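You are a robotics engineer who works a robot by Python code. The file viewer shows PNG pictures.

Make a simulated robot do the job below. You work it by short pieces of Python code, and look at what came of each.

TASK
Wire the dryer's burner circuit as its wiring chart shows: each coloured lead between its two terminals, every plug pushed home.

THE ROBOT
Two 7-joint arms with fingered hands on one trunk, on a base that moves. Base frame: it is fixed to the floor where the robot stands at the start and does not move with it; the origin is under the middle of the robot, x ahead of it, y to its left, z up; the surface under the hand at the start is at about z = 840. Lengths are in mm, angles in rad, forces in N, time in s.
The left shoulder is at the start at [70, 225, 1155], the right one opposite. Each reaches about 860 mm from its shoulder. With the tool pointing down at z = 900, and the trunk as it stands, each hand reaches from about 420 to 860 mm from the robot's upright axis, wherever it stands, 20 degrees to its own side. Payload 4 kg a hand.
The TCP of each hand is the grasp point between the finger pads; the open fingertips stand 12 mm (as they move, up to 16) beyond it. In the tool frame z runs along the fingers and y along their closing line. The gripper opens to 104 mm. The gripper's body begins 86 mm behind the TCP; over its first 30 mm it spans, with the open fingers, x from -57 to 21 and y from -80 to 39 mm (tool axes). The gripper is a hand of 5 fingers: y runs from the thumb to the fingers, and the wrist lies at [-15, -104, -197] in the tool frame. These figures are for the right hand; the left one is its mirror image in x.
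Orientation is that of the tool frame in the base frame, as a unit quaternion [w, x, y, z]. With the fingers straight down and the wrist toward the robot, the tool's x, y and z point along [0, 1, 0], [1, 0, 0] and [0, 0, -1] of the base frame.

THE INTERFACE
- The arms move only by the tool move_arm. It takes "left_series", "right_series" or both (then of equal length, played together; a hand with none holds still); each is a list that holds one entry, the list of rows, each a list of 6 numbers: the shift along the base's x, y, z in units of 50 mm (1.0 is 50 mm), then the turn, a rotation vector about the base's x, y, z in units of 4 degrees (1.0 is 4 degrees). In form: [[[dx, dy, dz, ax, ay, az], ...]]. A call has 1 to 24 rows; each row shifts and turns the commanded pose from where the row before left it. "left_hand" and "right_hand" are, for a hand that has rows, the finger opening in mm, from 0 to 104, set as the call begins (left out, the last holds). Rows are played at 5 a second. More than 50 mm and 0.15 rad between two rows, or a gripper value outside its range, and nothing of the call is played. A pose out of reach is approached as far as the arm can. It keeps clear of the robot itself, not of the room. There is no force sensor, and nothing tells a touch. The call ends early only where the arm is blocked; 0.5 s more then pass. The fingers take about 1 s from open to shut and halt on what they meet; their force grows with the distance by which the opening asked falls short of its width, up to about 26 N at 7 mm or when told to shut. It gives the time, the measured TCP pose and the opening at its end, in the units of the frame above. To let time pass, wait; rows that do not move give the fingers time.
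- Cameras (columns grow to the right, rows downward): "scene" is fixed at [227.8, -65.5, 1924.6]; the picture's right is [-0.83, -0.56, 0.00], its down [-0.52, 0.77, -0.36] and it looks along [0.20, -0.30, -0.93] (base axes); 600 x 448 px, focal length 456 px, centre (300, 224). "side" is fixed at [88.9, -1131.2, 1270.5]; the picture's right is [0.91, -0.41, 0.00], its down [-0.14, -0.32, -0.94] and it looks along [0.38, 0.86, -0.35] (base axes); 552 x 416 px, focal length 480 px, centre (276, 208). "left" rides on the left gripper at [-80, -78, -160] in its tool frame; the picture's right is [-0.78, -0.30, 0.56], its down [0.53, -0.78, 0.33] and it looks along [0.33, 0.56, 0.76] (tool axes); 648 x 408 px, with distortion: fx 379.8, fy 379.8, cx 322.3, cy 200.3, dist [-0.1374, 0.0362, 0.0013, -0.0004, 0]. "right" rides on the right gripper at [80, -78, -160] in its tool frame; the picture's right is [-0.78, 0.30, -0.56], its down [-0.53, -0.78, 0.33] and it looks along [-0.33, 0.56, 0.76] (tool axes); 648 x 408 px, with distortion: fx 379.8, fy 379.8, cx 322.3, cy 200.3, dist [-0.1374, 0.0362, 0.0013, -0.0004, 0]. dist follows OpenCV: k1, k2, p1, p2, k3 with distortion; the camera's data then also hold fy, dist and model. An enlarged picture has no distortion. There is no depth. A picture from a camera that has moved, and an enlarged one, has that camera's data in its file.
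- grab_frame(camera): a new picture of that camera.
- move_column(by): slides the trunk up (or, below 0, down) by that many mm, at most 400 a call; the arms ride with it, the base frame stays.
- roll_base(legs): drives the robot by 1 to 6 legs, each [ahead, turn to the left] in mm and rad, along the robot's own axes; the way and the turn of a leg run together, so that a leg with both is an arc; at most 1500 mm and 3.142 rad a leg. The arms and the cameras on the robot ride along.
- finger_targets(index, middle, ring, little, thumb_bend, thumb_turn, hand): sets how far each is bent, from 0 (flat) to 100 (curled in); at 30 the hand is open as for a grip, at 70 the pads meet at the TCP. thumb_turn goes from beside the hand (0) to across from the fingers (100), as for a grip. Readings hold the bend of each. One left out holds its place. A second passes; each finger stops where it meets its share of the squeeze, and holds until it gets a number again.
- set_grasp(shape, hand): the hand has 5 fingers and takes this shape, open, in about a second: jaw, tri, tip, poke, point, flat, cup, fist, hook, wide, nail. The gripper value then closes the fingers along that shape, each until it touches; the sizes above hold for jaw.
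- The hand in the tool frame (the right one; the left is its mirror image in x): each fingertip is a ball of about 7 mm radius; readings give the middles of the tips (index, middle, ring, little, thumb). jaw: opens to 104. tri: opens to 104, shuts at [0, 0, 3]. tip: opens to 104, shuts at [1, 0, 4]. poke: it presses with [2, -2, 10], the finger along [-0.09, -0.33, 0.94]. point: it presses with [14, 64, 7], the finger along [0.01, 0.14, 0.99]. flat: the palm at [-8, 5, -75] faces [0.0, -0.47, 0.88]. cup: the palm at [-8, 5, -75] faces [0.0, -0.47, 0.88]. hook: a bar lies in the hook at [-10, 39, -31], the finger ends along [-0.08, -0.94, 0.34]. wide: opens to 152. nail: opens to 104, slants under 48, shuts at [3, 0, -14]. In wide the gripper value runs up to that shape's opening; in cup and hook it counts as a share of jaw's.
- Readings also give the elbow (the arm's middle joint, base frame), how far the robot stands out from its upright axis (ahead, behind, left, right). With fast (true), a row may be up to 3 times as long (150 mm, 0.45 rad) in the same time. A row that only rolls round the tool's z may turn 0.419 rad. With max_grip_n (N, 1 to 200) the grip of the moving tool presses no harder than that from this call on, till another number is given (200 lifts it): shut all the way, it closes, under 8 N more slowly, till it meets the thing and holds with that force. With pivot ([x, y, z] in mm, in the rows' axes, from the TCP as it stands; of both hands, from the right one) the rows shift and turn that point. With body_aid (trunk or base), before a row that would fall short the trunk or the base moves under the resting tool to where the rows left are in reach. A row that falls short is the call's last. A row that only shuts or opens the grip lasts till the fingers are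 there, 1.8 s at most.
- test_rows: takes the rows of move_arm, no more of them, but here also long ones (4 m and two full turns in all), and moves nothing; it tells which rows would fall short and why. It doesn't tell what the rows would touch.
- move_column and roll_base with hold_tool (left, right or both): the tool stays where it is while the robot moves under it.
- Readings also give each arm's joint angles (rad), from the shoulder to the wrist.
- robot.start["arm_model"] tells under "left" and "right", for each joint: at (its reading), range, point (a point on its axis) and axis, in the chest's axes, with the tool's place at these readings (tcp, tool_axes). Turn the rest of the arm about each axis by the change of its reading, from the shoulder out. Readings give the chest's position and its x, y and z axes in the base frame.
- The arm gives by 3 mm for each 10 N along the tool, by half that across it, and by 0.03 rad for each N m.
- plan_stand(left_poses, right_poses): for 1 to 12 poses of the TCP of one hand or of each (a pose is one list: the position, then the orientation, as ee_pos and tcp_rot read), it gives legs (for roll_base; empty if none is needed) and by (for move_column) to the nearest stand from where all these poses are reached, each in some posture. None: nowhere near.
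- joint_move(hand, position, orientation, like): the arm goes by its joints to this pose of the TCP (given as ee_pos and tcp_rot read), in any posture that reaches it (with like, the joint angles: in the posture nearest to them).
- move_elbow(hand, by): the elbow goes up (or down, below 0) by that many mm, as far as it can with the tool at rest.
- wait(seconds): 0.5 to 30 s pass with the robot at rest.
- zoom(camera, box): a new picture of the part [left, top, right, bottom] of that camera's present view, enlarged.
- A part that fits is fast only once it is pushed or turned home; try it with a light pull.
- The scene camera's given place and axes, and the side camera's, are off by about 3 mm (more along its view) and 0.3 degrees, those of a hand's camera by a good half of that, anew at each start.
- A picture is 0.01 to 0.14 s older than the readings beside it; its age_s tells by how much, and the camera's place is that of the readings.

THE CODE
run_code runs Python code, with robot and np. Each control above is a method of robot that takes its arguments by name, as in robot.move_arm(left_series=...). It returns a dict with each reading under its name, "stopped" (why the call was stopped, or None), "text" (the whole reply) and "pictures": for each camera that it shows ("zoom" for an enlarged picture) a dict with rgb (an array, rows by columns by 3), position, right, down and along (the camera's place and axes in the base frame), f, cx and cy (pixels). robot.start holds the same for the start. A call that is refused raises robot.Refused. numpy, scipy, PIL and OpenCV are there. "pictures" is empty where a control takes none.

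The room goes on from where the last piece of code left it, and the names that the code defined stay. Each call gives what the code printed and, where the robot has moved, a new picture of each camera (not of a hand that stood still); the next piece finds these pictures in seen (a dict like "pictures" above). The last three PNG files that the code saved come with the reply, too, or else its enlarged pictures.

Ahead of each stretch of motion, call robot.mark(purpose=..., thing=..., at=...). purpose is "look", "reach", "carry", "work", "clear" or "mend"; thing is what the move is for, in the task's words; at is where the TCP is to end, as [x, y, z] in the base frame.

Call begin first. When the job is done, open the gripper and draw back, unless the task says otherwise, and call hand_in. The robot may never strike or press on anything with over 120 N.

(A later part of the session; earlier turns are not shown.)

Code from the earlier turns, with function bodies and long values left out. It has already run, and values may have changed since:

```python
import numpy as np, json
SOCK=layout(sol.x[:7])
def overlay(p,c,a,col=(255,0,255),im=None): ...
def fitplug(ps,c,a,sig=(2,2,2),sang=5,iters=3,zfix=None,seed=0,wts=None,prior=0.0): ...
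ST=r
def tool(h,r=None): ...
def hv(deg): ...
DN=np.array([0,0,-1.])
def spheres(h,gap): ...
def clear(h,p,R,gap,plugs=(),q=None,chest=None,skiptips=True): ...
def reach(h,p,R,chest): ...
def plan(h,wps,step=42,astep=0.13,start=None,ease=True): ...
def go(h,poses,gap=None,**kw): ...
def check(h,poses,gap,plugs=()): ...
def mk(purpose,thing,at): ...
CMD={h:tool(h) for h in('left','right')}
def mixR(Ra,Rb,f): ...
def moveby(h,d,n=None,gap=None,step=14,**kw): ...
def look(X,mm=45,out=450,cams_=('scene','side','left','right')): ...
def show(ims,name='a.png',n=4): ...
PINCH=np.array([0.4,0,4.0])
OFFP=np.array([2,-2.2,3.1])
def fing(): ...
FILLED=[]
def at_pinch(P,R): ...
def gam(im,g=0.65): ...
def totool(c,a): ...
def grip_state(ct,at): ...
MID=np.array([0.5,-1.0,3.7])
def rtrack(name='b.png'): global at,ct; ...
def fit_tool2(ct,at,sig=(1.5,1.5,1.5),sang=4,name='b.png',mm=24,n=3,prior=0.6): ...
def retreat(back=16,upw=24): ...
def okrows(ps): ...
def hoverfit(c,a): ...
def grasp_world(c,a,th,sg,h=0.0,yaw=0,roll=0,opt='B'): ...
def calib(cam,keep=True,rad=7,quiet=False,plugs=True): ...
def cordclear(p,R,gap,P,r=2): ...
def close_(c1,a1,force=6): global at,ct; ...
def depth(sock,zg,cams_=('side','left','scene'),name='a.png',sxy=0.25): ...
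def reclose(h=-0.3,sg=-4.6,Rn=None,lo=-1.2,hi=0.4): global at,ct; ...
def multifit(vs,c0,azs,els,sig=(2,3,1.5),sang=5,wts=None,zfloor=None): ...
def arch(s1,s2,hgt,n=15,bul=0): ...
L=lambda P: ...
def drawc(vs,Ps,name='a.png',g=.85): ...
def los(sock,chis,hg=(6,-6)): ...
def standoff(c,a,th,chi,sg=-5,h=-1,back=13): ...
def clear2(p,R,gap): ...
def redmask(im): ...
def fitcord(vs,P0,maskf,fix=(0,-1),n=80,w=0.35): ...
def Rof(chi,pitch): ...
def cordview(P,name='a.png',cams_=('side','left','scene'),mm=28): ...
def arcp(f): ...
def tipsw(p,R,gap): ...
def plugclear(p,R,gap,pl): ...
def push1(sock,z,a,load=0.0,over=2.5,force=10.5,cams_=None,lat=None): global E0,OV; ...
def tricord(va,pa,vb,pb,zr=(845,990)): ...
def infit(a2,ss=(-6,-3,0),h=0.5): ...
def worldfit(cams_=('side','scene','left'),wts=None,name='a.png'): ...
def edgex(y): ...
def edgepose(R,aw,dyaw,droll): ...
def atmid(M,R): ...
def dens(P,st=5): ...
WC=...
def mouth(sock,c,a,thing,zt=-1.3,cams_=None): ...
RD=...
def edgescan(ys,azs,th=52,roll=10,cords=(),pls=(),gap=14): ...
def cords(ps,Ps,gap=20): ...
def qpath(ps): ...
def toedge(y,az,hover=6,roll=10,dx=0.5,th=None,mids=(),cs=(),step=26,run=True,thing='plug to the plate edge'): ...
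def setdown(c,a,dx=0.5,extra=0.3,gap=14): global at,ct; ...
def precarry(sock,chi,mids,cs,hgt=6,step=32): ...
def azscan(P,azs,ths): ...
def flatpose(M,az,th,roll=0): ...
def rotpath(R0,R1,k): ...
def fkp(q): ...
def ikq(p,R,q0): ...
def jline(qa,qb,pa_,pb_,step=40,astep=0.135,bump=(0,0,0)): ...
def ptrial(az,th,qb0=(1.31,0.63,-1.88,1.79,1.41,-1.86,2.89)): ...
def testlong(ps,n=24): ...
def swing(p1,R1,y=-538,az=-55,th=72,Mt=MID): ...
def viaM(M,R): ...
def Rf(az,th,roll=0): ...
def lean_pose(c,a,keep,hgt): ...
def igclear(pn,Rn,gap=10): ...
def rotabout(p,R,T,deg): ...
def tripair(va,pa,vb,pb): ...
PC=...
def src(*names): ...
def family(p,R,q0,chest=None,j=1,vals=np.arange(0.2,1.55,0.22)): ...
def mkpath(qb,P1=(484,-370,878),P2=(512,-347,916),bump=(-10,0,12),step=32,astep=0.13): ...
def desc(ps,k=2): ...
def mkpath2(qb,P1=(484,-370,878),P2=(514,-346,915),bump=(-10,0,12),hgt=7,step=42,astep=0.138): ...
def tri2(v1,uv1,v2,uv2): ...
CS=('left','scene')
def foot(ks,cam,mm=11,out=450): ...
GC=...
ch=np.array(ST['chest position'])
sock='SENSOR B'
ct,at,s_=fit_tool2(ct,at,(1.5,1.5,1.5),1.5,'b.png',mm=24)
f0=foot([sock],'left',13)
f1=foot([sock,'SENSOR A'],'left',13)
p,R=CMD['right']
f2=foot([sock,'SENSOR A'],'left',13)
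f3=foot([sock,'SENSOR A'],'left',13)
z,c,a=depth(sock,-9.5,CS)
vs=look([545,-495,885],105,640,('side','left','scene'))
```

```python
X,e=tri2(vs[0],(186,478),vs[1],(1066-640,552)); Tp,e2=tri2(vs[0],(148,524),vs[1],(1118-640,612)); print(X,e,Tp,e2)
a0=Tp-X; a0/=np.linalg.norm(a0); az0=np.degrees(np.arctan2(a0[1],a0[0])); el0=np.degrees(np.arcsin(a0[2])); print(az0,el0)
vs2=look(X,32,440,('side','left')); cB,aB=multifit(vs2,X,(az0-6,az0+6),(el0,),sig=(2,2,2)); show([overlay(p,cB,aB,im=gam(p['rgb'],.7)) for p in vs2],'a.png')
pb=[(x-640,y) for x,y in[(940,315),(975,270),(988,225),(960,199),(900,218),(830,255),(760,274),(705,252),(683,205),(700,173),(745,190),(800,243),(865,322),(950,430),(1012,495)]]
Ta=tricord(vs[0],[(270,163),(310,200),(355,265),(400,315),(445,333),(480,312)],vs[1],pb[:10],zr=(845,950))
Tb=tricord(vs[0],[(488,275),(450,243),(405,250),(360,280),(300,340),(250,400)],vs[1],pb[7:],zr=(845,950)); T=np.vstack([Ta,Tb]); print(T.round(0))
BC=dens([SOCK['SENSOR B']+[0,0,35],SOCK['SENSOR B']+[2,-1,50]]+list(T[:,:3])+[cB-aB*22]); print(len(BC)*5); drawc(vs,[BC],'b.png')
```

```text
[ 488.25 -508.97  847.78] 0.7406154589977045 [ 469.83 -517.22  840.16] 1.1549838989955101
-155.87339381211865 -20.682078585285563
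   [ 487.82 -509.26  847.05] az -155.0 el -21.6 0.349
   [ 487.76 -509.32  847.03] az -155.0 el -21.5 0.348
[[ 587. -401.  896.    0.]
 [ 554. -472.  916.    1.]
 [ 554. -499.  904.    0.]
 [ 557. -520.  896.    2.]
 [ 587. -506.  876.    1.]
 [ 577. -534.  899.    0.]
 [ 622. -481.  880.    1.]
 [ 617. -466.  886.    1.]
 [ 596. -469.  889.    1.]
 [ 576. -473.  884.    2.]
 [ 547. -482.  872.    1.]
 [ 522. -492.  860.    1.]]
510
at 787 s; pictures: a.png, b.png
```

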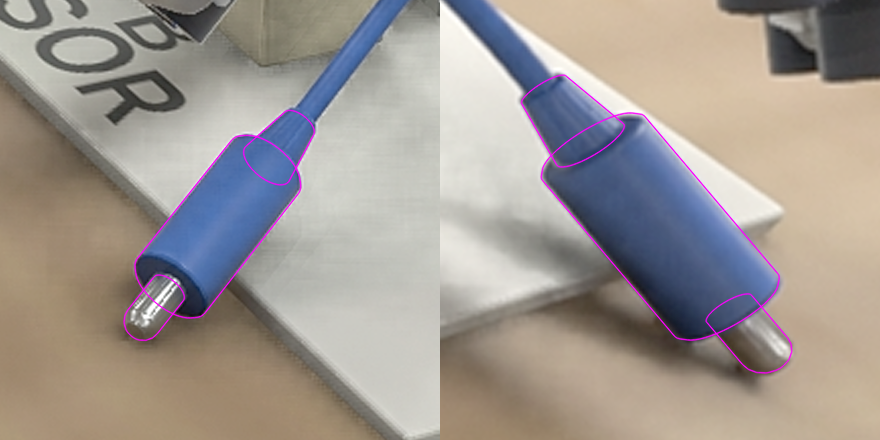

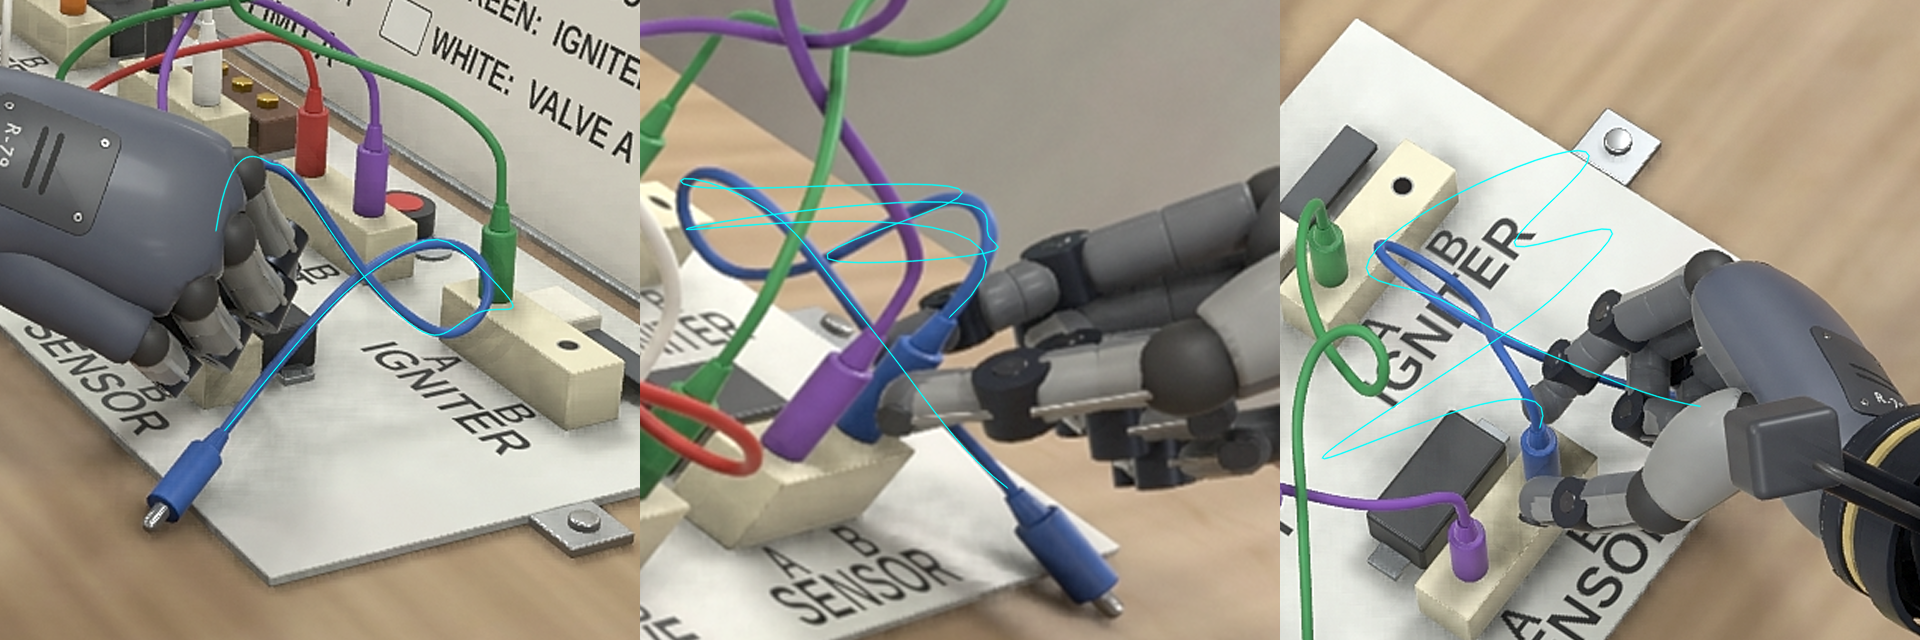

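```python
Ta=tricord(vs[2],[(x-1280,y) for x,y in[(1520,380),(1495,335),(1470,315),(1430,295),(1395,272)]],vs[0],[(235,185),(250,160),(270,163),(310,200),(355,265),(400,315),(445,333),(480,312),(490,285)],zr=(845,950)); print(Ta.round(0))
BC=dens([SOCK['SENSOR B']+[0,0,35],SOCK['SENSOR B']+[2,-1,48]]+list(Ta[:,:3])+list(Tb[:,:3])+[cB-aB*22]); print(len(BC)*5); drawc(vs,[BC,GC],'b.png')
print(spheres('right',18).round(0)[-8:])
for th in(47,55,63):
  for yaw in(0,12,24):
    for roll in(3,12):
        p,R=grasp_world(cB,aB,th,-6,h=0,yaw=yaw,roll=roll); cl=clear('right',p-OFFP,R,18,FILLED); b=reach('right',p,R,ch)
        print(th,yaw,roll,None if b is None else round(b[0],2),'tab',cl['table'],'blk',cl['blocks'],'plg',cl['plugs'],[cordclear(p-OFFP,R,18,P) for P in(BC[:-8],GC,PC)],np.round(p+R@[80,-78,-160]))
```

```text
[[ 543. -448.  922.    0.]
 [ 562. -461.  910.    0.]
 [ 585. -477.  874.    0.]
 [ 605. -481.  862.    1.]
 [ 619. -480.  864.    0.]]
295
[[  53.  -80. -167.   10.   21.]
 [  60.  -81. -168.   10.   21.]
 [  66.  -82. -169.   10.   21.]
 [  72.  -83. -170.   10.   21.]
 [  79.  -84. -171.   10.   21.]
 [  85.  -85. -172.   10.   21.]
 [  85.  -86. -172.   26.   22.]
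 [  85.  -86. -172.   26.   22.]]
47 0 3 0.26 tab (12.5, 1) blk (27.3, 5) plg (18.9, 5) [(18.2, 5), (5.5, 22), (-12.7, 22)] [ 584. -379.  972.]
47 0 12 0.44 tab (15.8, 4) blk (23.1, 5) plg (15.3, 5) [(15.3, 15), (2.5, 22), (-24.5, 22)] [ 584. -369.  960.]
47 12 3 0.37 tab (12.5, 1) blk (33.6, 5) plg (27.2, 5) [(21.1, 15), (9.1, 22), (-17.8, 22)] [ 555. -364.  972.]
47 12 12 0.36 tab (15.8, 4) blk (31.0, 5) plg (26.0, 5) [(18.3, 15), (1.4, 22), (-6.2, 22)] [ 553. -354.  960.]
47 24 3 0.51 tab (12.5, 1) blk (40.5, 5) plg (31.5, 15) [(20.7, 15), (24.6, 22), (17.5, 22)] [ 523. -354.  972.]
47 24 12 0.52 tab (15.8, 4) blk (39.2, 5) plg (29.8, 15) [(20.8, 15), (18.2, 22), (25.9, 22)] [ 520. -345.  960.]
55 0 3 0.34 tab (13.8, 1) blk (31.8, 4) plg (27.6, 5) [(29.4, 5), (17.4, 22), (-1.3, 22)] [ 566. -386.  989.]
55 0 12 0.31 tab (16.6, 4) blk (29.4, 4) plg (24.8, 5) [(27.3, 5), (8.8, 22), (-20.4, 22)] [ 566. -373.  977.]
55 12 3 0.47 tab (13.8, 1) blk (38.1, 4) plg (35.8, 5) [(34.9, 15), (29.1, 22), (4.4, 22)] [ 539. -374.  989.]
55 12 12 0.47 tab (16.6, 4) blk (36.6, 4) plg (35.0, 5) [(32.6, 15), (20.1, 22), (2.5, 22)] [ 536. -361.  977.]
55 24 3 0.61 tab (13.8, 1) blk (44.1, 4) plg (42.3, 15) [(26.7, 2), (46.8, 22), (32.4, 22)] [ 510. -368.  989.]
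55 24 12 0.64 tab (16.6, 4) blk (43.3, 4) plg (40.7, 15) [(28.6, 1), (40.8, 22), (37.1, 22)] [ 504. -356.  977.]
63 0 3 0.43 tab (14.9, 1) blk (34.9, 4) plg (35.6, 5) [(38.8, 5), (26.1, 22), (18.9, 22)] [ 547. -394. 1004.]
63 0 12 0.43 tab (16.9, 4) blk (33.1, 4) plg (33.5, 5) [(36.9, 5), (26.8, 22), (0.8, 22)] [ 545. -377.  991.]
63 12 3 0.57 tab (14.9, 1) blk (40.9, 4) plg (43.6, 5) [(37.6, 1), (44.1, 22), (31.1, 22)] [ 522. -385. 1004.]
63 12 12 0.6 tab (16.9, 4) blk (39.6, 4) plg (43.1, 5) [(38.4, 1), (42.9, 22), (25.6, 22)] [ 517. -370.  991.]
63 24 3 0.71 tab (14.9, 1) blk (46.7, 4) plg (51.5, 5) [(30.0, 1), (65.3, 22), (54.3, 22)] [ 496. -382. 1004.]
63 24 12 0.77 tab (16.9, 4) blk (45.9, 4) plg (51.6, 15) [(31.6, 1), (64.4, 22), (56.2, 22)] [ 487. -368.  991.]
at 787 s; pictures: b.png
```

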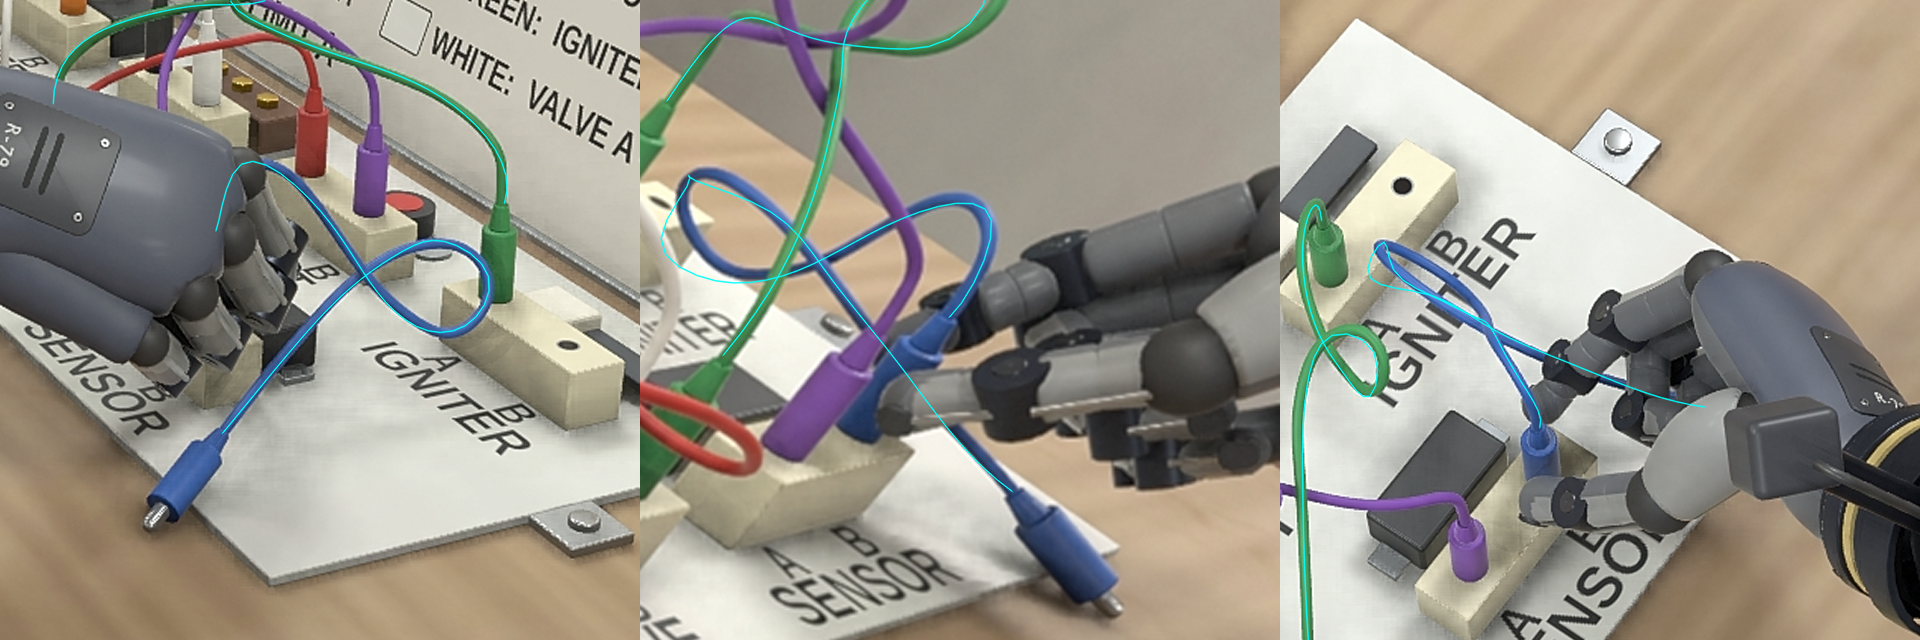

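```python
p1,R1=grasp_world(cB,aB,54,-6,h=0,yaw=16,roll=3); p0,R0=CMD['right']; P0=p0+R0@PINCH; P1=p1+R1@PINCH
_,Ry=grasp_world(cB,aB,54,-6,h=0,yaw=40,roll=3)
PH=(p1+[0,0,15],R1)
wps=[at_pinch(P0+hv(214)*14+[0,0,8],R0)+(12,),at_pinch(P0+hv(222)*40+[0,0,30],mixR(R0,Ry,0.06))+(24,),at_pinch([488,-500,915],mixR(R0,Ry,0.55)),at_pinch(P1+[-2,0,42],Ry),PH+(14,)]
ps=plan('right',wps,step=30,astep=0.135); print(check('right',ps,19,[k for k in FILLED if k!='SENSOR B']))
for i,(p,R) in enumerate(ps): print(i,np.round(p+R@PINCH),[cordclear(p-OFFP,R,19,P) for P in(BC[:-6],GC,PC)],plugclear(p-OFFP,R,19,(cB,aB)),plugclear(p-OFFP,R,19,(SOCK['SENSOR B']+[0,0,12.8],DN)))
print(okrows(ps), qpath(ps)[::4].round(2)); print([cordclear(p1-OFFP,R1,19,P) for P in(BC[:-6],GC,PC,RD,WC)])
```

```text
(17, 0.51, {'table': (31.9, 1, 16), 'chart': (168.8, 1, 0), 'blocks': (27.6, 1, 0), 'plugs': (18.1, 3, 0)})
0 [ 531. -450.  887.] [(9.1, 0), (78.6, 1), (25.6, 3)] (16.5, 14) (-0.2, 0)
1 [ 524. -455.  893.] [(10.6, 0), (83.4, 3), (31.5, 3)] (24.1, 14) (5.4, 0)
2 [ 512. -467.  906.] [(23.2, 0), (87.7, 3), (46.2, 3)] (45.4, 13) (23.8, 0)
3 [ 504. -476.  914.] [(35.3, 0), (94.5, 3), (59.5, 3)] (49.0, 0) (36.9, 3)
4 [ 500. -482.  915.] [(41.1, 0), (101.0, 3), (66.7, 3)] (48.1, 0) (42.7, 3)
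5 [ 497. -487.  915.] [(45.5, 0), (106.0, 1), (74.1, 3)] (47.7, 0) (48.5, 0)
6 [ 493. -493.  915.] [(48.2, 0), (108.5, 2), (81.6, 3)] (47.7, 0) (54.2, 0)
7 [ 489. -498.  915.] [(51.3, 0), (109.2, 2), (89.1, 3)] (48.3, 0) (59.8, 0)
8 [ 489. -502.  911.] [(49.2, 0), (105.5, 2), (92.4, 3)] (45.0, 0) (60.6, 0)
9 [ 490. -504.  907.] [(45.0, 0), (98.3, 15), (94.1, 3)] (40.2, 0) (59.6, 0)
10 [ 491. -506.  902.] [(41.1, 0), (88.4, 15), (95.9, 1)] (35.4, 0) (57.6, 1)
11 [ 493. -509.  897.] [(37.2, 0), (79.0, 15), (91.5, 2)] (30.9, 0) (55.0, 1)
12 [ 494. -510.  891.] [(33.1, 1), (73.5, 15), (80.1, 22)] (25.5, 0) (54.2, 1)
13 [ 494. -510.  883.] [(30.1, 1), (72.9, 15), (59.2, 22)] (19.2, 0) (56.6, 1)
14 [ 495. -510.  875.] [(28.9, 1), (62.1, 22), (38.3, 22)] (13.0, 0) (52.1, 5)
15 [ 495. -510.  870.] [(29.1, 1), (50.4, 22), (24.1, 22)] (9.0, 3) (46.5, 5)
16 [ 495. -510.  867.] [(29.4, 1), (44.7, 22), (17.2, 22)] (6.9, 3) (43.8, 5)
True [[-0.16  1.2  -0.34  1.78  0.   -0.52  2.39]
 [-0.45  1.42 -0.08  1.87  0.23 -0.55  2.17]
 [-0.08  1.41 -0.32  1.87  0.52 -0.84  1.47]
 [ 0.26  1.17 -0.52  1.78  0.41 -1.22  1.01]
 [ 0.37  0.99 -0.57  1.65  0.29 -1.5   1.22]]
[(27.4, 1), (31.6, 22), (9.9, 22), (84.6, 22), (75.5, 22)]
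at 787 s; pictures: scene, side
```

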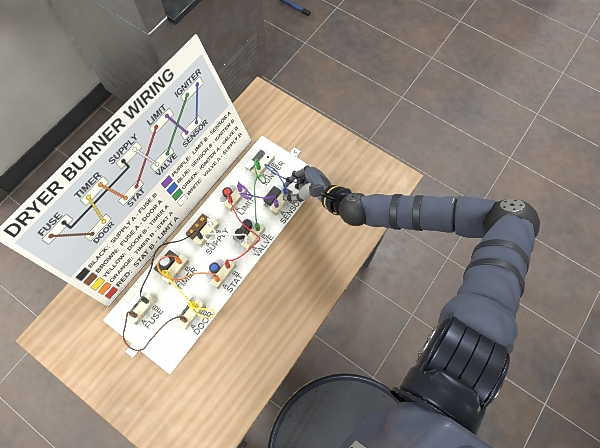

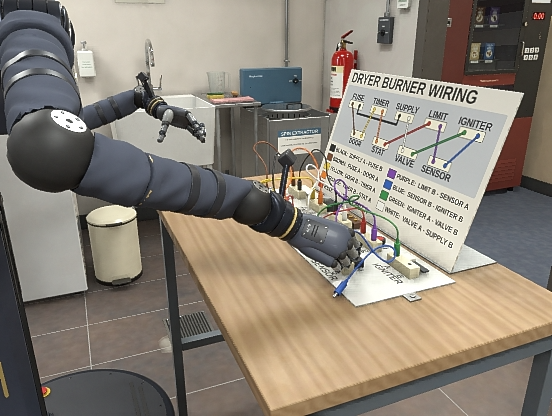

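```python
mk('clear','blue lead, first plug',ps[3][0]); go('right',ps[:4]); PS=ps[4:]; calib('left',quiet=True)
vs2=look(cB,32,400,('side','left')); c_,a_,s_=fitplug(vs2,cB,aB,(1.5,1.5,1.5),3); print(c_-cB,a_-aB,round(s_,2))
vs=look([530,-470,885],85,480,('side','scene','left','right')); show([gam(v['rgb'],.8) for v in vs],'b.png')
```

```text
t=787.9 right at [ 502.8 -478.5  917.8] err [ 1.24 -0.81  0.55] rot [0.5  0.01 0.38] gap 16.2 chest z 1264.2 elbow [74.0, -554.0, 1224.4] stopped None
[-0.04  0.03 -0.04] [ 0.   -0.01 -0.  ] 0.35
at 788 s; pictures: scene, right, side, b.png
```

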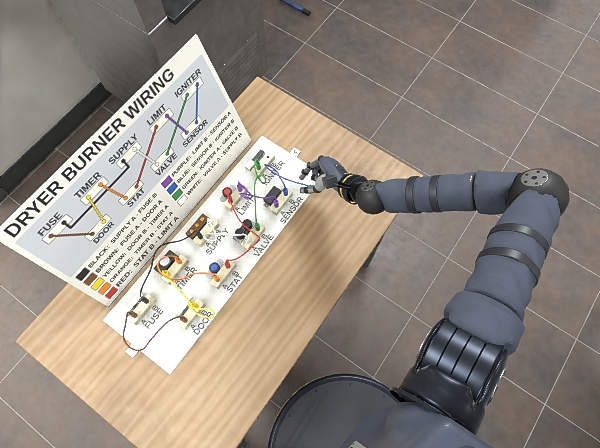

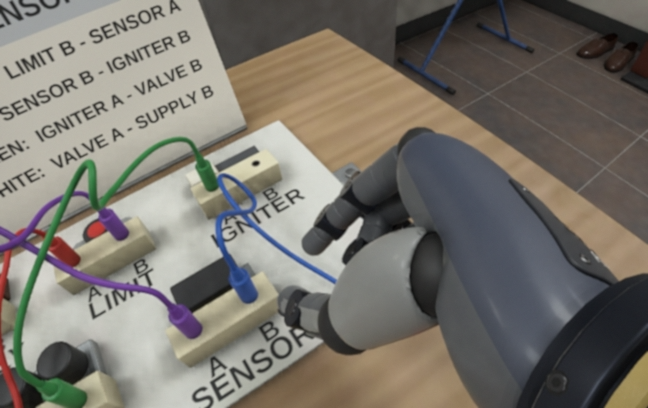

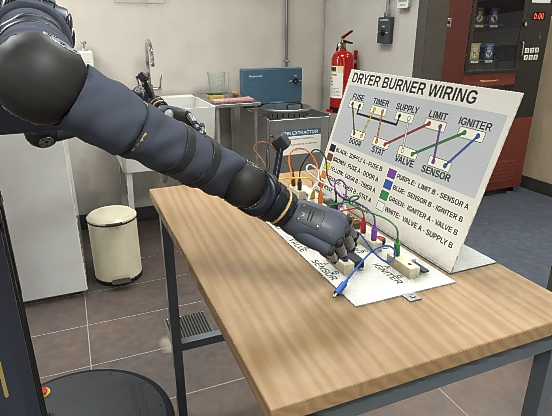

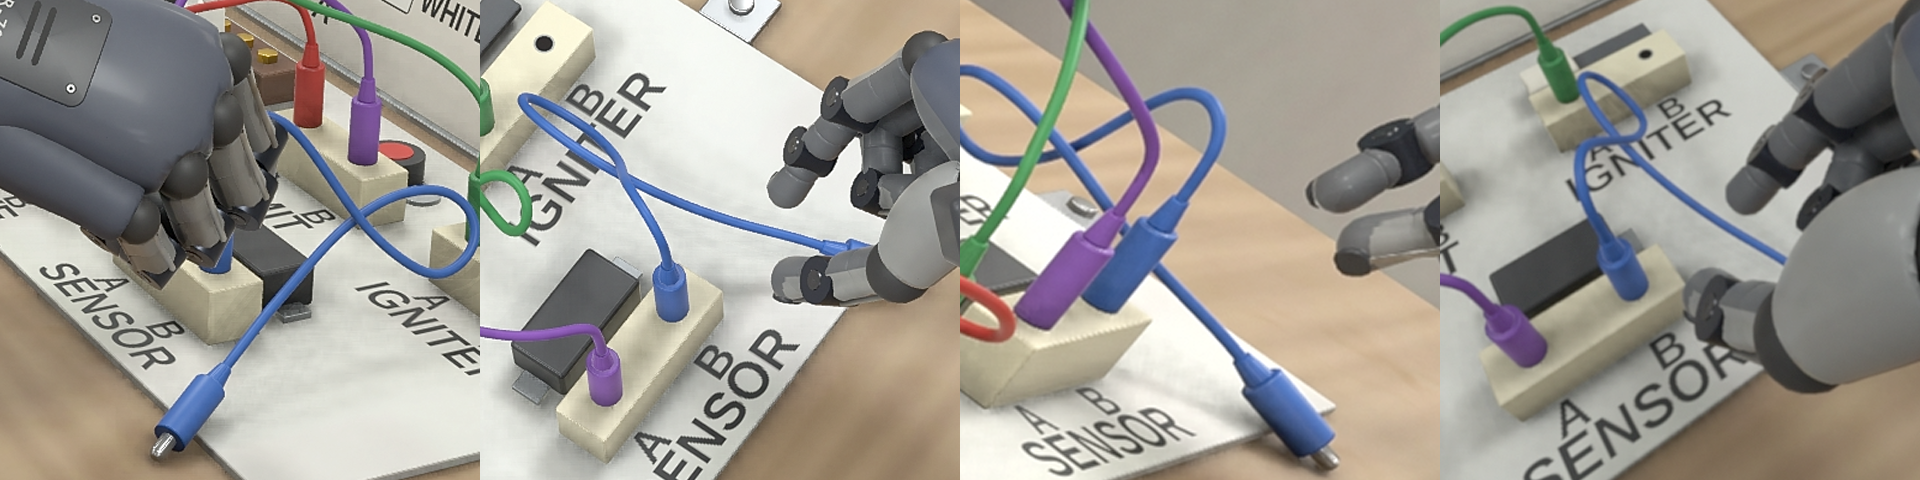

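```python
print(np.round(ST['right_joint angles'],2)); ext=[(p1+[0,0,6],R1),(p1,R1)]
if okrows(PS+ext):
    mk('reach','blue lead, second plug',p1); go('right',PS,gap=19); fing(); print(np.round(ST['right_joint angles'],2))
    ct,at=hoverfit(cB,aB)
    vs=look([535,-430,930],125,640,('side','left')); show([gam(v['rgb'],.8) for v in vs],'a.png')
```

```text
[-0.33  1.48 -0.29  1.86 -0.   -0.49  2.56]
t=790.8 right at [ 494.5 -508.3  871.1] err [-1.23  1.15 -0.01] rot [ 0.81 -0.1  -0.  ] gap 16.2 chest z 1264.2 elbow [152.5, -498.6, 1093.3] stopped None
  tips [-0.3, 16.9, 3.6] [0.0, -17.5, 4.2] gap 16.2 pinchCMD [ 495.39 -509.99  867.14]
[ 0.37  1.   -0.56  1.65  0.3  -1.49  1.22]
{'s': -11.7, 'h': 14.5, 'lat': -4.0, 'sep': 34.4, 'th': 54.1, 'skew': -14.4} 0.25 offset [-0.67  0.39 -0.56]
at 791 s; pictures: scene, right, side, b.png, a.png
```

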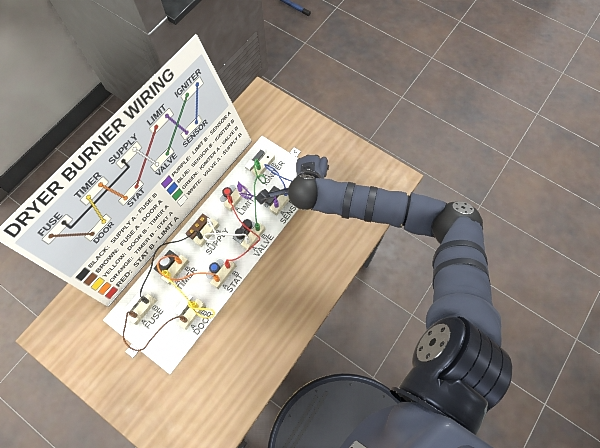

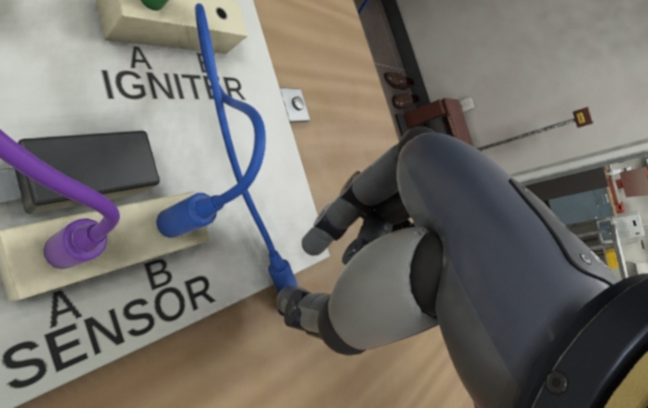

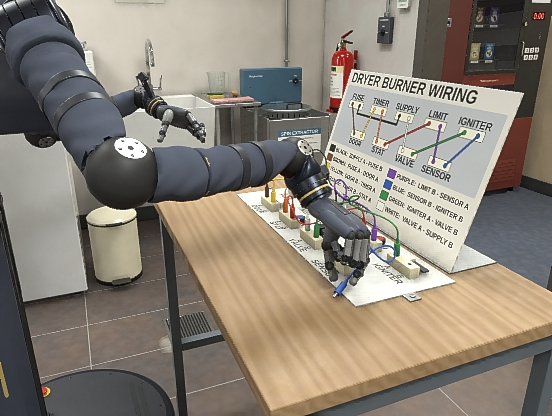

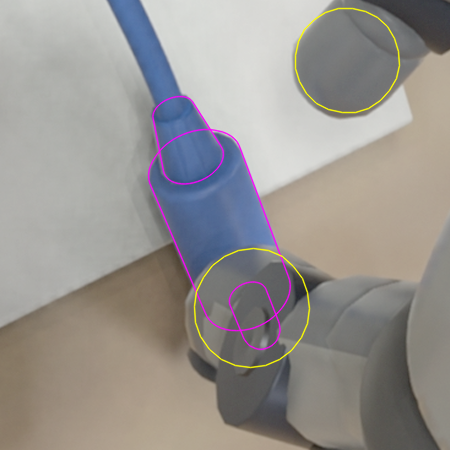

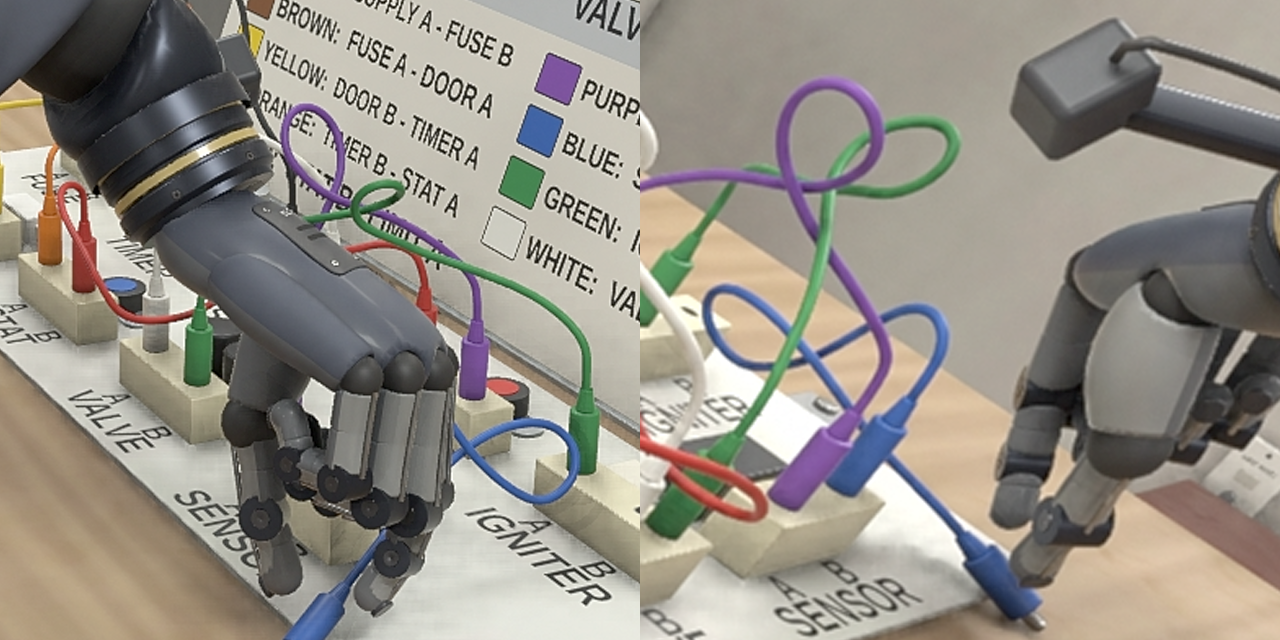

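```python
_,Rn=grasp_world(cB,aB,54,-6,h=0,yaw=11,roll=3); p,R=CMD['right']; cw=p+R@ct; aw=R@at
dw=np.cross(Rn[:,1],aw); dw*=np.sign(dw@DN)/np.linalg.norm(dw); pp=cw+aw*-6-dw*0.0-Rn@MID
print(pp-OFFP+Rn@MID,[cordclear(pp-OFFP,Rn,19,P) for P in(GC,PC)])
ps=plan('right',[(pp+[0,0,5],Rn),(pp,Rn,5)],step=8,ease=False)
if okrows(ps):
    go('right',ps); fing(); ct,at,s_=fit_tool2(Rn.T@(cw-pp),Rn.T@aw,(1,1,1.2),1.5,'b.png',n=2); print(grip_state(ct,at),round(s_,2),ct,at)
    vs2=look(cB,30,440,('side','left')); show([overlay(p,cB,aB,im=gam(p['rgb'],.7)) for p in vs2],'a.png')
```

```text
[ 492.19 -506.47  848.69] [(25.1, 22), (-0.6, 22)]
t=791.9 right at [ 494.3 -510.4  855.2] err [-0.71 -1.3  -0.35] rot [ 0.41  0.   -0.09] gap 16.2 chest z 1264.2 elbow [161.7, -483.4, 1083.1] stopped None
  tips [0.1, 15.7, 3.8] [0.0, -17.5, 4.2] gap 16.2 pinchCMD [ 494.63 -509.6   851.58]
{'s': -6.3, 'h': 0.8, 'lat': -1.9, 'sep': 33.2, 'th': 54.5, 'skew': -9.6} 0.24 [-4.39 -2.71  8.21] [-0.8  -0.17  0.57]
at 792 s; pictures: scene, right, side, b.png, a.png
```

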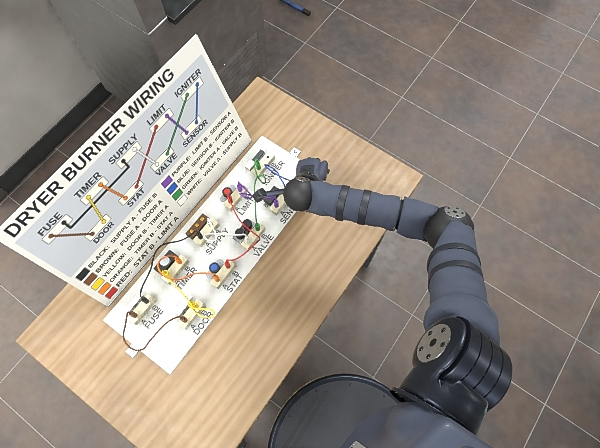

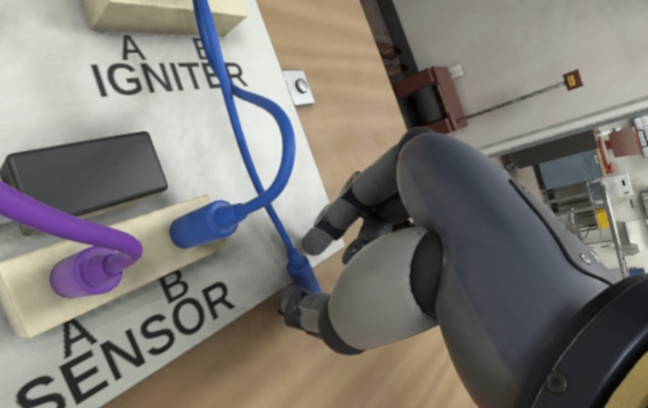

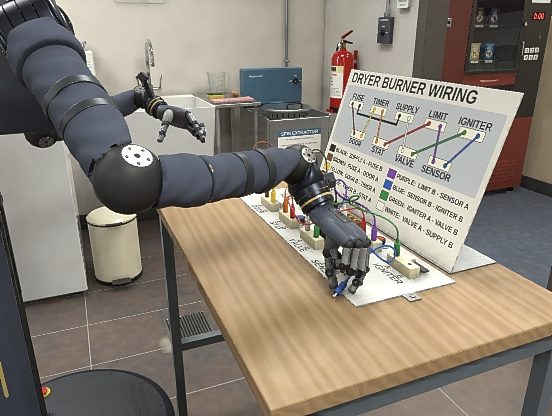

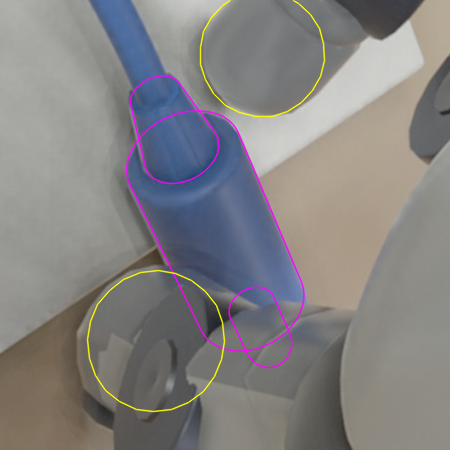

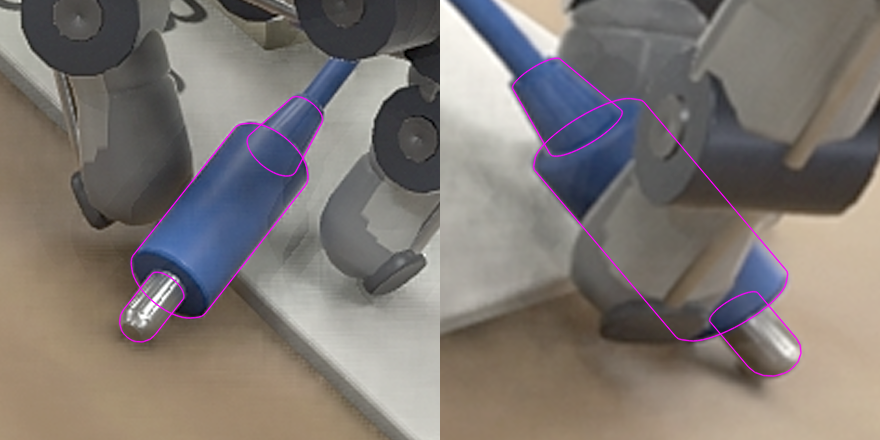

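```python
g=reclose(h=0.0,sg=-5.8,lo=-0.8,hi=0.8); print(ct,at,ST['right_bend'])
```

```text
t=792.5 right at [ 494.1 -509.2  855.3] err [-0.09 -0.37  0.88] rot [ 0.48 -0.21 -0.08] gap 19.8 chest z 1264.2 elbow [157.7, -485.3, 1082.7] stopped None
astride {'s': -5.6, 'h': 0.5, 'lat': -2.4, 'sep': 34.9, 'th': 54.7, 'skew': -9.8} 0.24
t=794.0 right at [ 494.  -510.9  856.3] err [-0.19 -2.07  1.88] rot [ 0.32 -0.15 -0.18] gap 8.2 chest z 1264.2 elbow [161.9, -483.9, 1082.9] stopped None
  tips [1.7, 12.8, 4.0] [0.9, -9.0, 3.3] gap 8.2 pinchCMD [ 493.81 -509.34  850.45]
closed {'s': -5.2, 'h': -2.2, 'lat': -1.0, 'sep': 21.8, 'th': 56.0, 'skew': -8.2} 0.23
[-4.17  1.04  4.7 ] [-0.82 -0.14  0.55] [65.0, 97.0, 99.0, 100.0, 68.0, 100.0]
at 794 s; pictures: scene, right, side, a.png, b.png
```

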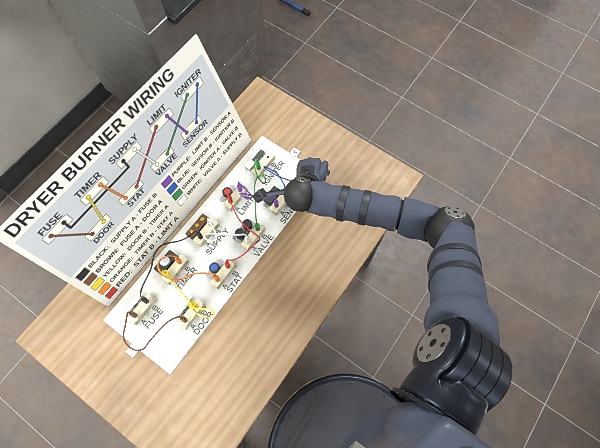

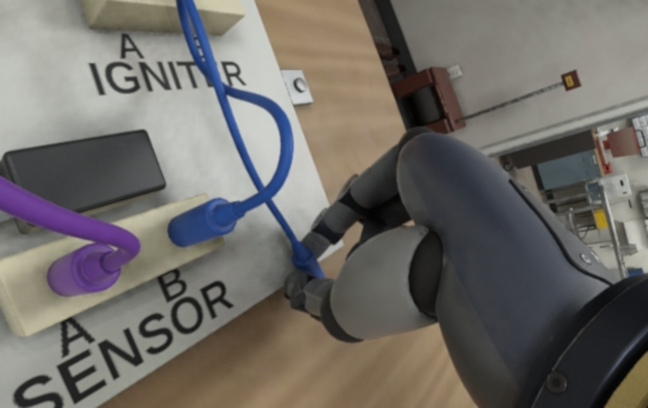

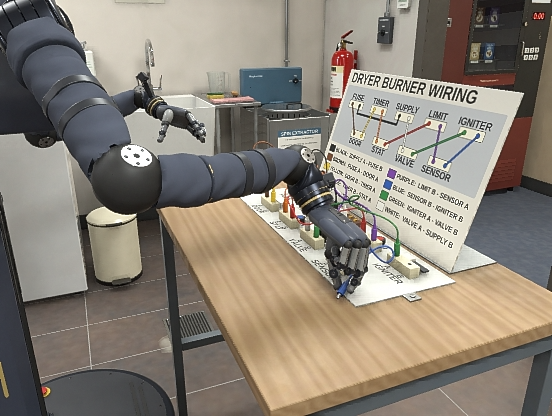

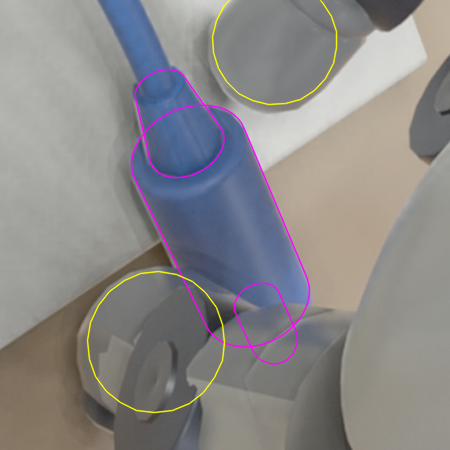

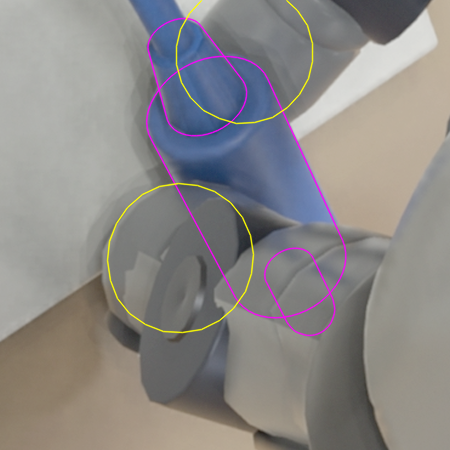

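```python
f=np.array(ST['right_fingertips']); m=(f[0]+f[4])/2
for th0 in(52,57):
    a0=np.array([-np.sin(np.radians(th0)),-0.12,np.cos(np.radians(th0))]); a0/=np.linalg.norm(a0); c0=m+a0*5.5-np.array([.57,0,.82])*1.2
    c_,a_,s_=fit_tool2(c0,a0,(1.0,0.3,1.0),4,'b.png',mm=22); print(grip_state(c_,a_),round(s_,3),c_,a_)
calib('left',quiet=True); vs2=look(cB,30,440,('side','left')); c,a=multifit(vs2,cB+[1.5,-2.5,1],(-155,-150),(-21,),sig=(2,2,2)); show([overlay(p,c,a,im=gam(p['rgb'],.7)) for p in vs2],'a.png')
pm,Rm=tool('right'); print('from world',grip_state(Rm.T@(c+OFFP-pm),Rm.T@a),grip_state(*totool(c,a)))
```

```text
{'s': -5.6, 'h': -1.9, 'lat': -0.8, 'sep': 21.8, 'th': 57.2, 'skew': -9.2} 0.23 [-4.47  1.23  5.06] [-0.83 -0.16  0.53]
{'s': -5.7, 'h': -1.9, 'lat': -0.8, 'sep': 21.8, 'th': 57.3, 'skew': -9.0} 0.227 [-4.54  1.24  5.1 ] [-0.83 -0.16  0.53]
   [ 490.09 -514.49  848.32] az -149.4 el -22.5 0.251
   [ 490.12 -514.46  848.32] az -149.4 el -22.5 0.251
from world {'s': -5.2, 'h': -1.0, 'lat': 1.5, 'sep': 21.8, 'th': 53.5, 'skew': -4.8} {'s': -5.5, 'h': -3.2, 'lat': 3.0, 'sep': 21.8, 'th': 53.3, 'skew': -5.0}
at 794 s; pictures: b.png, a.png
```

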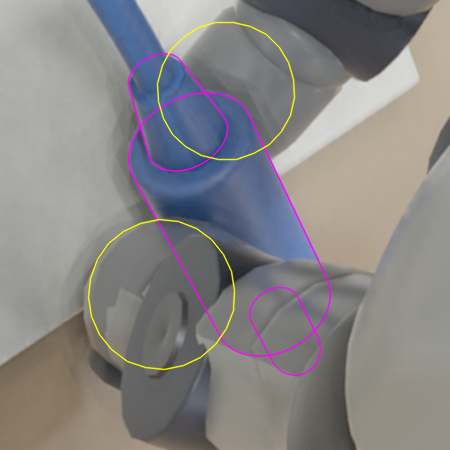

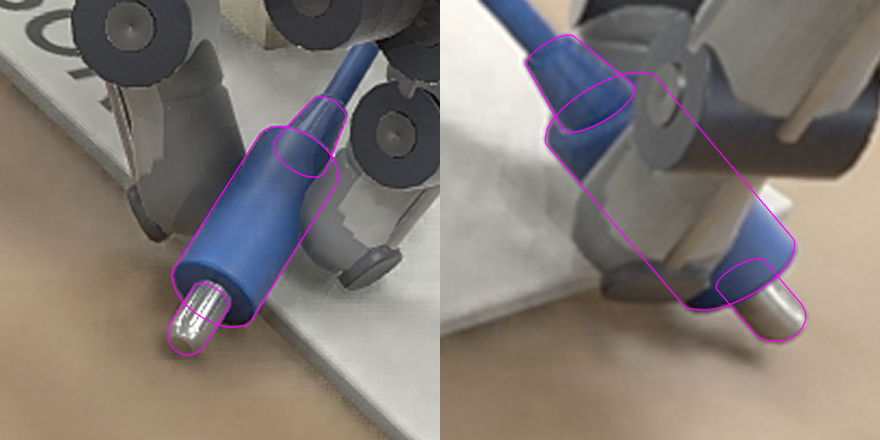

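```python
moveby('right',[0,0,0],1,gap=18); fing()
vs2=look(c,30,440,('side','left')); c,a=multifit(vs2,c-[0,0,1],(-155,-150),(-21,),sig=(2,2,1.5)); show([overlay(p,c,a,im=gam(p['rgb'],.7)) for p in vs2],'a.png')
c0,a0=totool(c,a); ct,at,s_=fit_tool2(c0+Rn.T@np.array([0.3,1.2,-1.0]),a0,(1.5,1.5,1.5),1.5,'b.png'); print(grip_state(ct,at),round(s_,2),ct,at)
```

```text
t=795.3 right at [ 493.4 -509.6  855.7] err [-0.79 -0.77  1.28] rot [ 0.48 -0.21 -0.08] gap 16.5 chest z 1263.9 elbow [161.2, -484.2, 1078.9] stopped None
  tips [0.9, 15.9, 4.0] [-0.2, -13.8, 2.4] gap 16.5 pinchCMD [ 493.81 -509.34  850.45]
   [ 487.83 -510.56  846.77] az -154.0 el -22.6 0.276
   [ 487.87 -510.53  846.78] az -154.0 el -22.6 0.275
{'s': -5.1, 'h': -0.1, 'lat': -2.4, 'sep': 29.8, 'th': 54.7, 'skew': -9.0} 0.22 [-3.63 -1.3   5.82] [-0.81 -0.16  0.57]
at 795 s; pictures: scene, right, side, a.png, b.png
```

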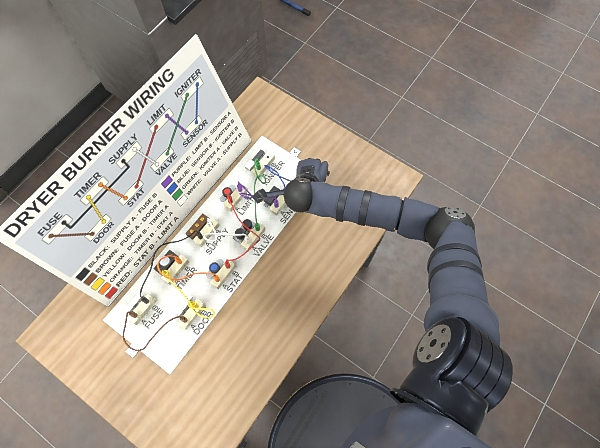

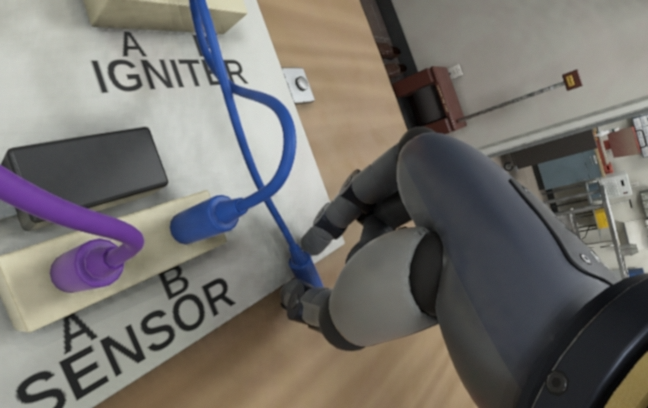

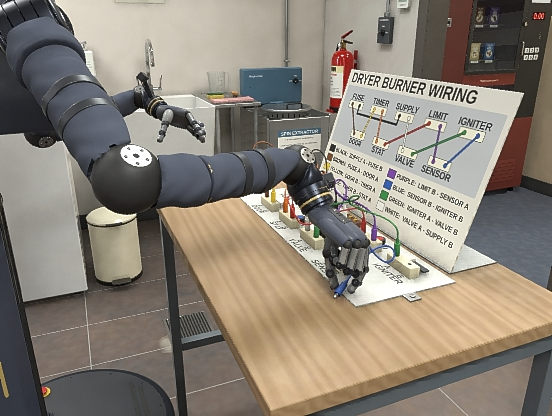

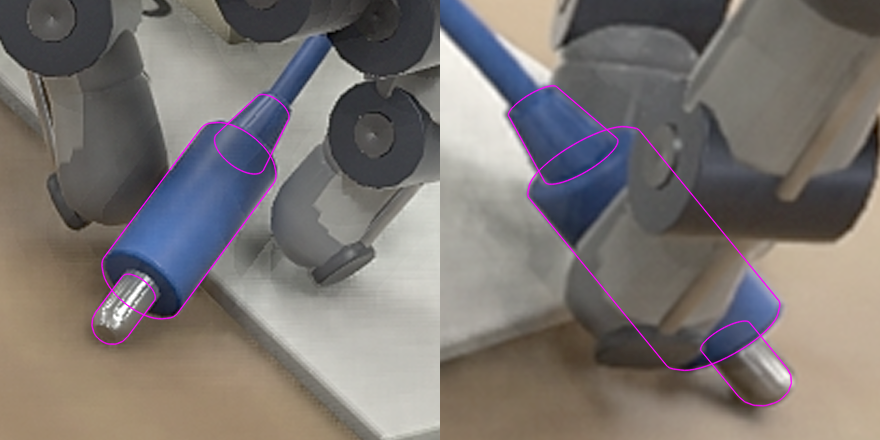

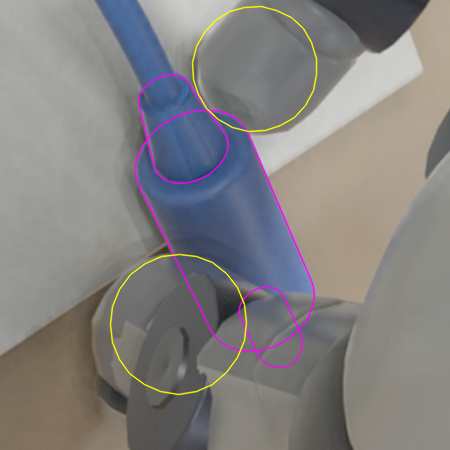

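```python
p,R=CMD['right']; aw=R@at; d=-R[:,1]*2.0-aw*0.9; d[2]=1.3
go('right',[(p+d,R)]); fing()
c1,a1,s_=fit_tool2(ct-R.T@(d-[0,0,0.8]),at,(1,1,1),1,'a.png',n=2); g=grip_state(c1,a1); print('astride',g,round(s_,2))
if -0.5<g['h']<1.3: g=close_(c1,a1,6); print(ct,at,ST['right_bend'])
else: ct,at=c1,a1
```

```text
t=796.0 right at [ 493.5 -507.   856.3] err [-0.3  -0.18  0.58] rot [ 0.48 -0.21 -0.08] gap 17.2 chest z 1263.9 elbow [161.2, -484.2, 1078.9] stopped None
  tips [0.2, 20.3, 5.1] [0.6, -15.0, 2.9] gap 17.2 pinchCMD [ 493.42 -507.33  851.75]
astride {'s': -5.6, 'h': -0.7, 'lat': -2.1, 'sep': 35.4, 'th': 55.0, 'skew': -9.4} 0.25
at 796 s; pictures: scene, side, a.png
```

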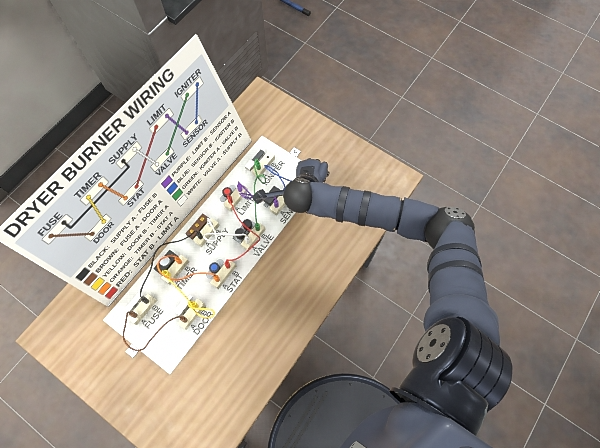

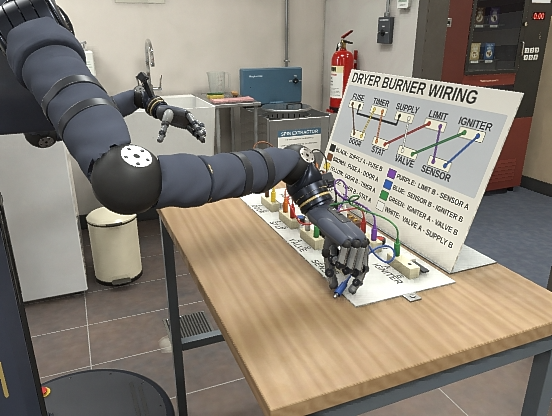

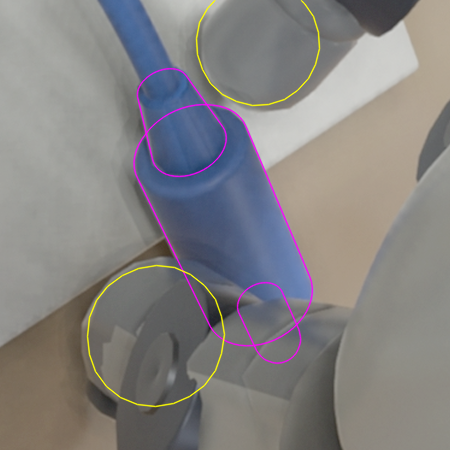

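```python
p,R=CMD['right']; d=np.array([0,0,1.2]); go('right',[(p+d,R)]); fing()
c1,a1,s_=fit_tool2(ct-R.T@d*0.8,at,(1,1,1),1,'a.png',n=2); g=grip_state(c1,a1); print('astride',g,round(s_,2),c1)
if -0.4<g['h']<1.3 and ST['right_fingertips'][0][1]<18.6: g=close_(c1,a1,6); print(ct,at,ST['right_bend'])
else: ct,at=c1,a1
```

```text
t=796.5 right at [ 493.7 -508.4  856.3] err [-0.1  -1.58 -0.62] rot [ 0.55 -0.07 -0.1 ] gap 16.8 chest z 1263.0 elbow [161.2, -484.2, 1078.9] stopped None
  tips [0.2, 20.3, 5.1] [0.6, -15.0, 2.9] gap 16.8 pinchCMD [ 493.42 -507.33  852.95]
astride {'s': -6.5, 'h': -0.2, 'lat': -2.1, 'sep': 35.4, 'th': 55.0, 'skew': -9.3} 0.25 [-4.8   0.25  7.3 ]
at 797 s; pictures: scene, side, a.png
```

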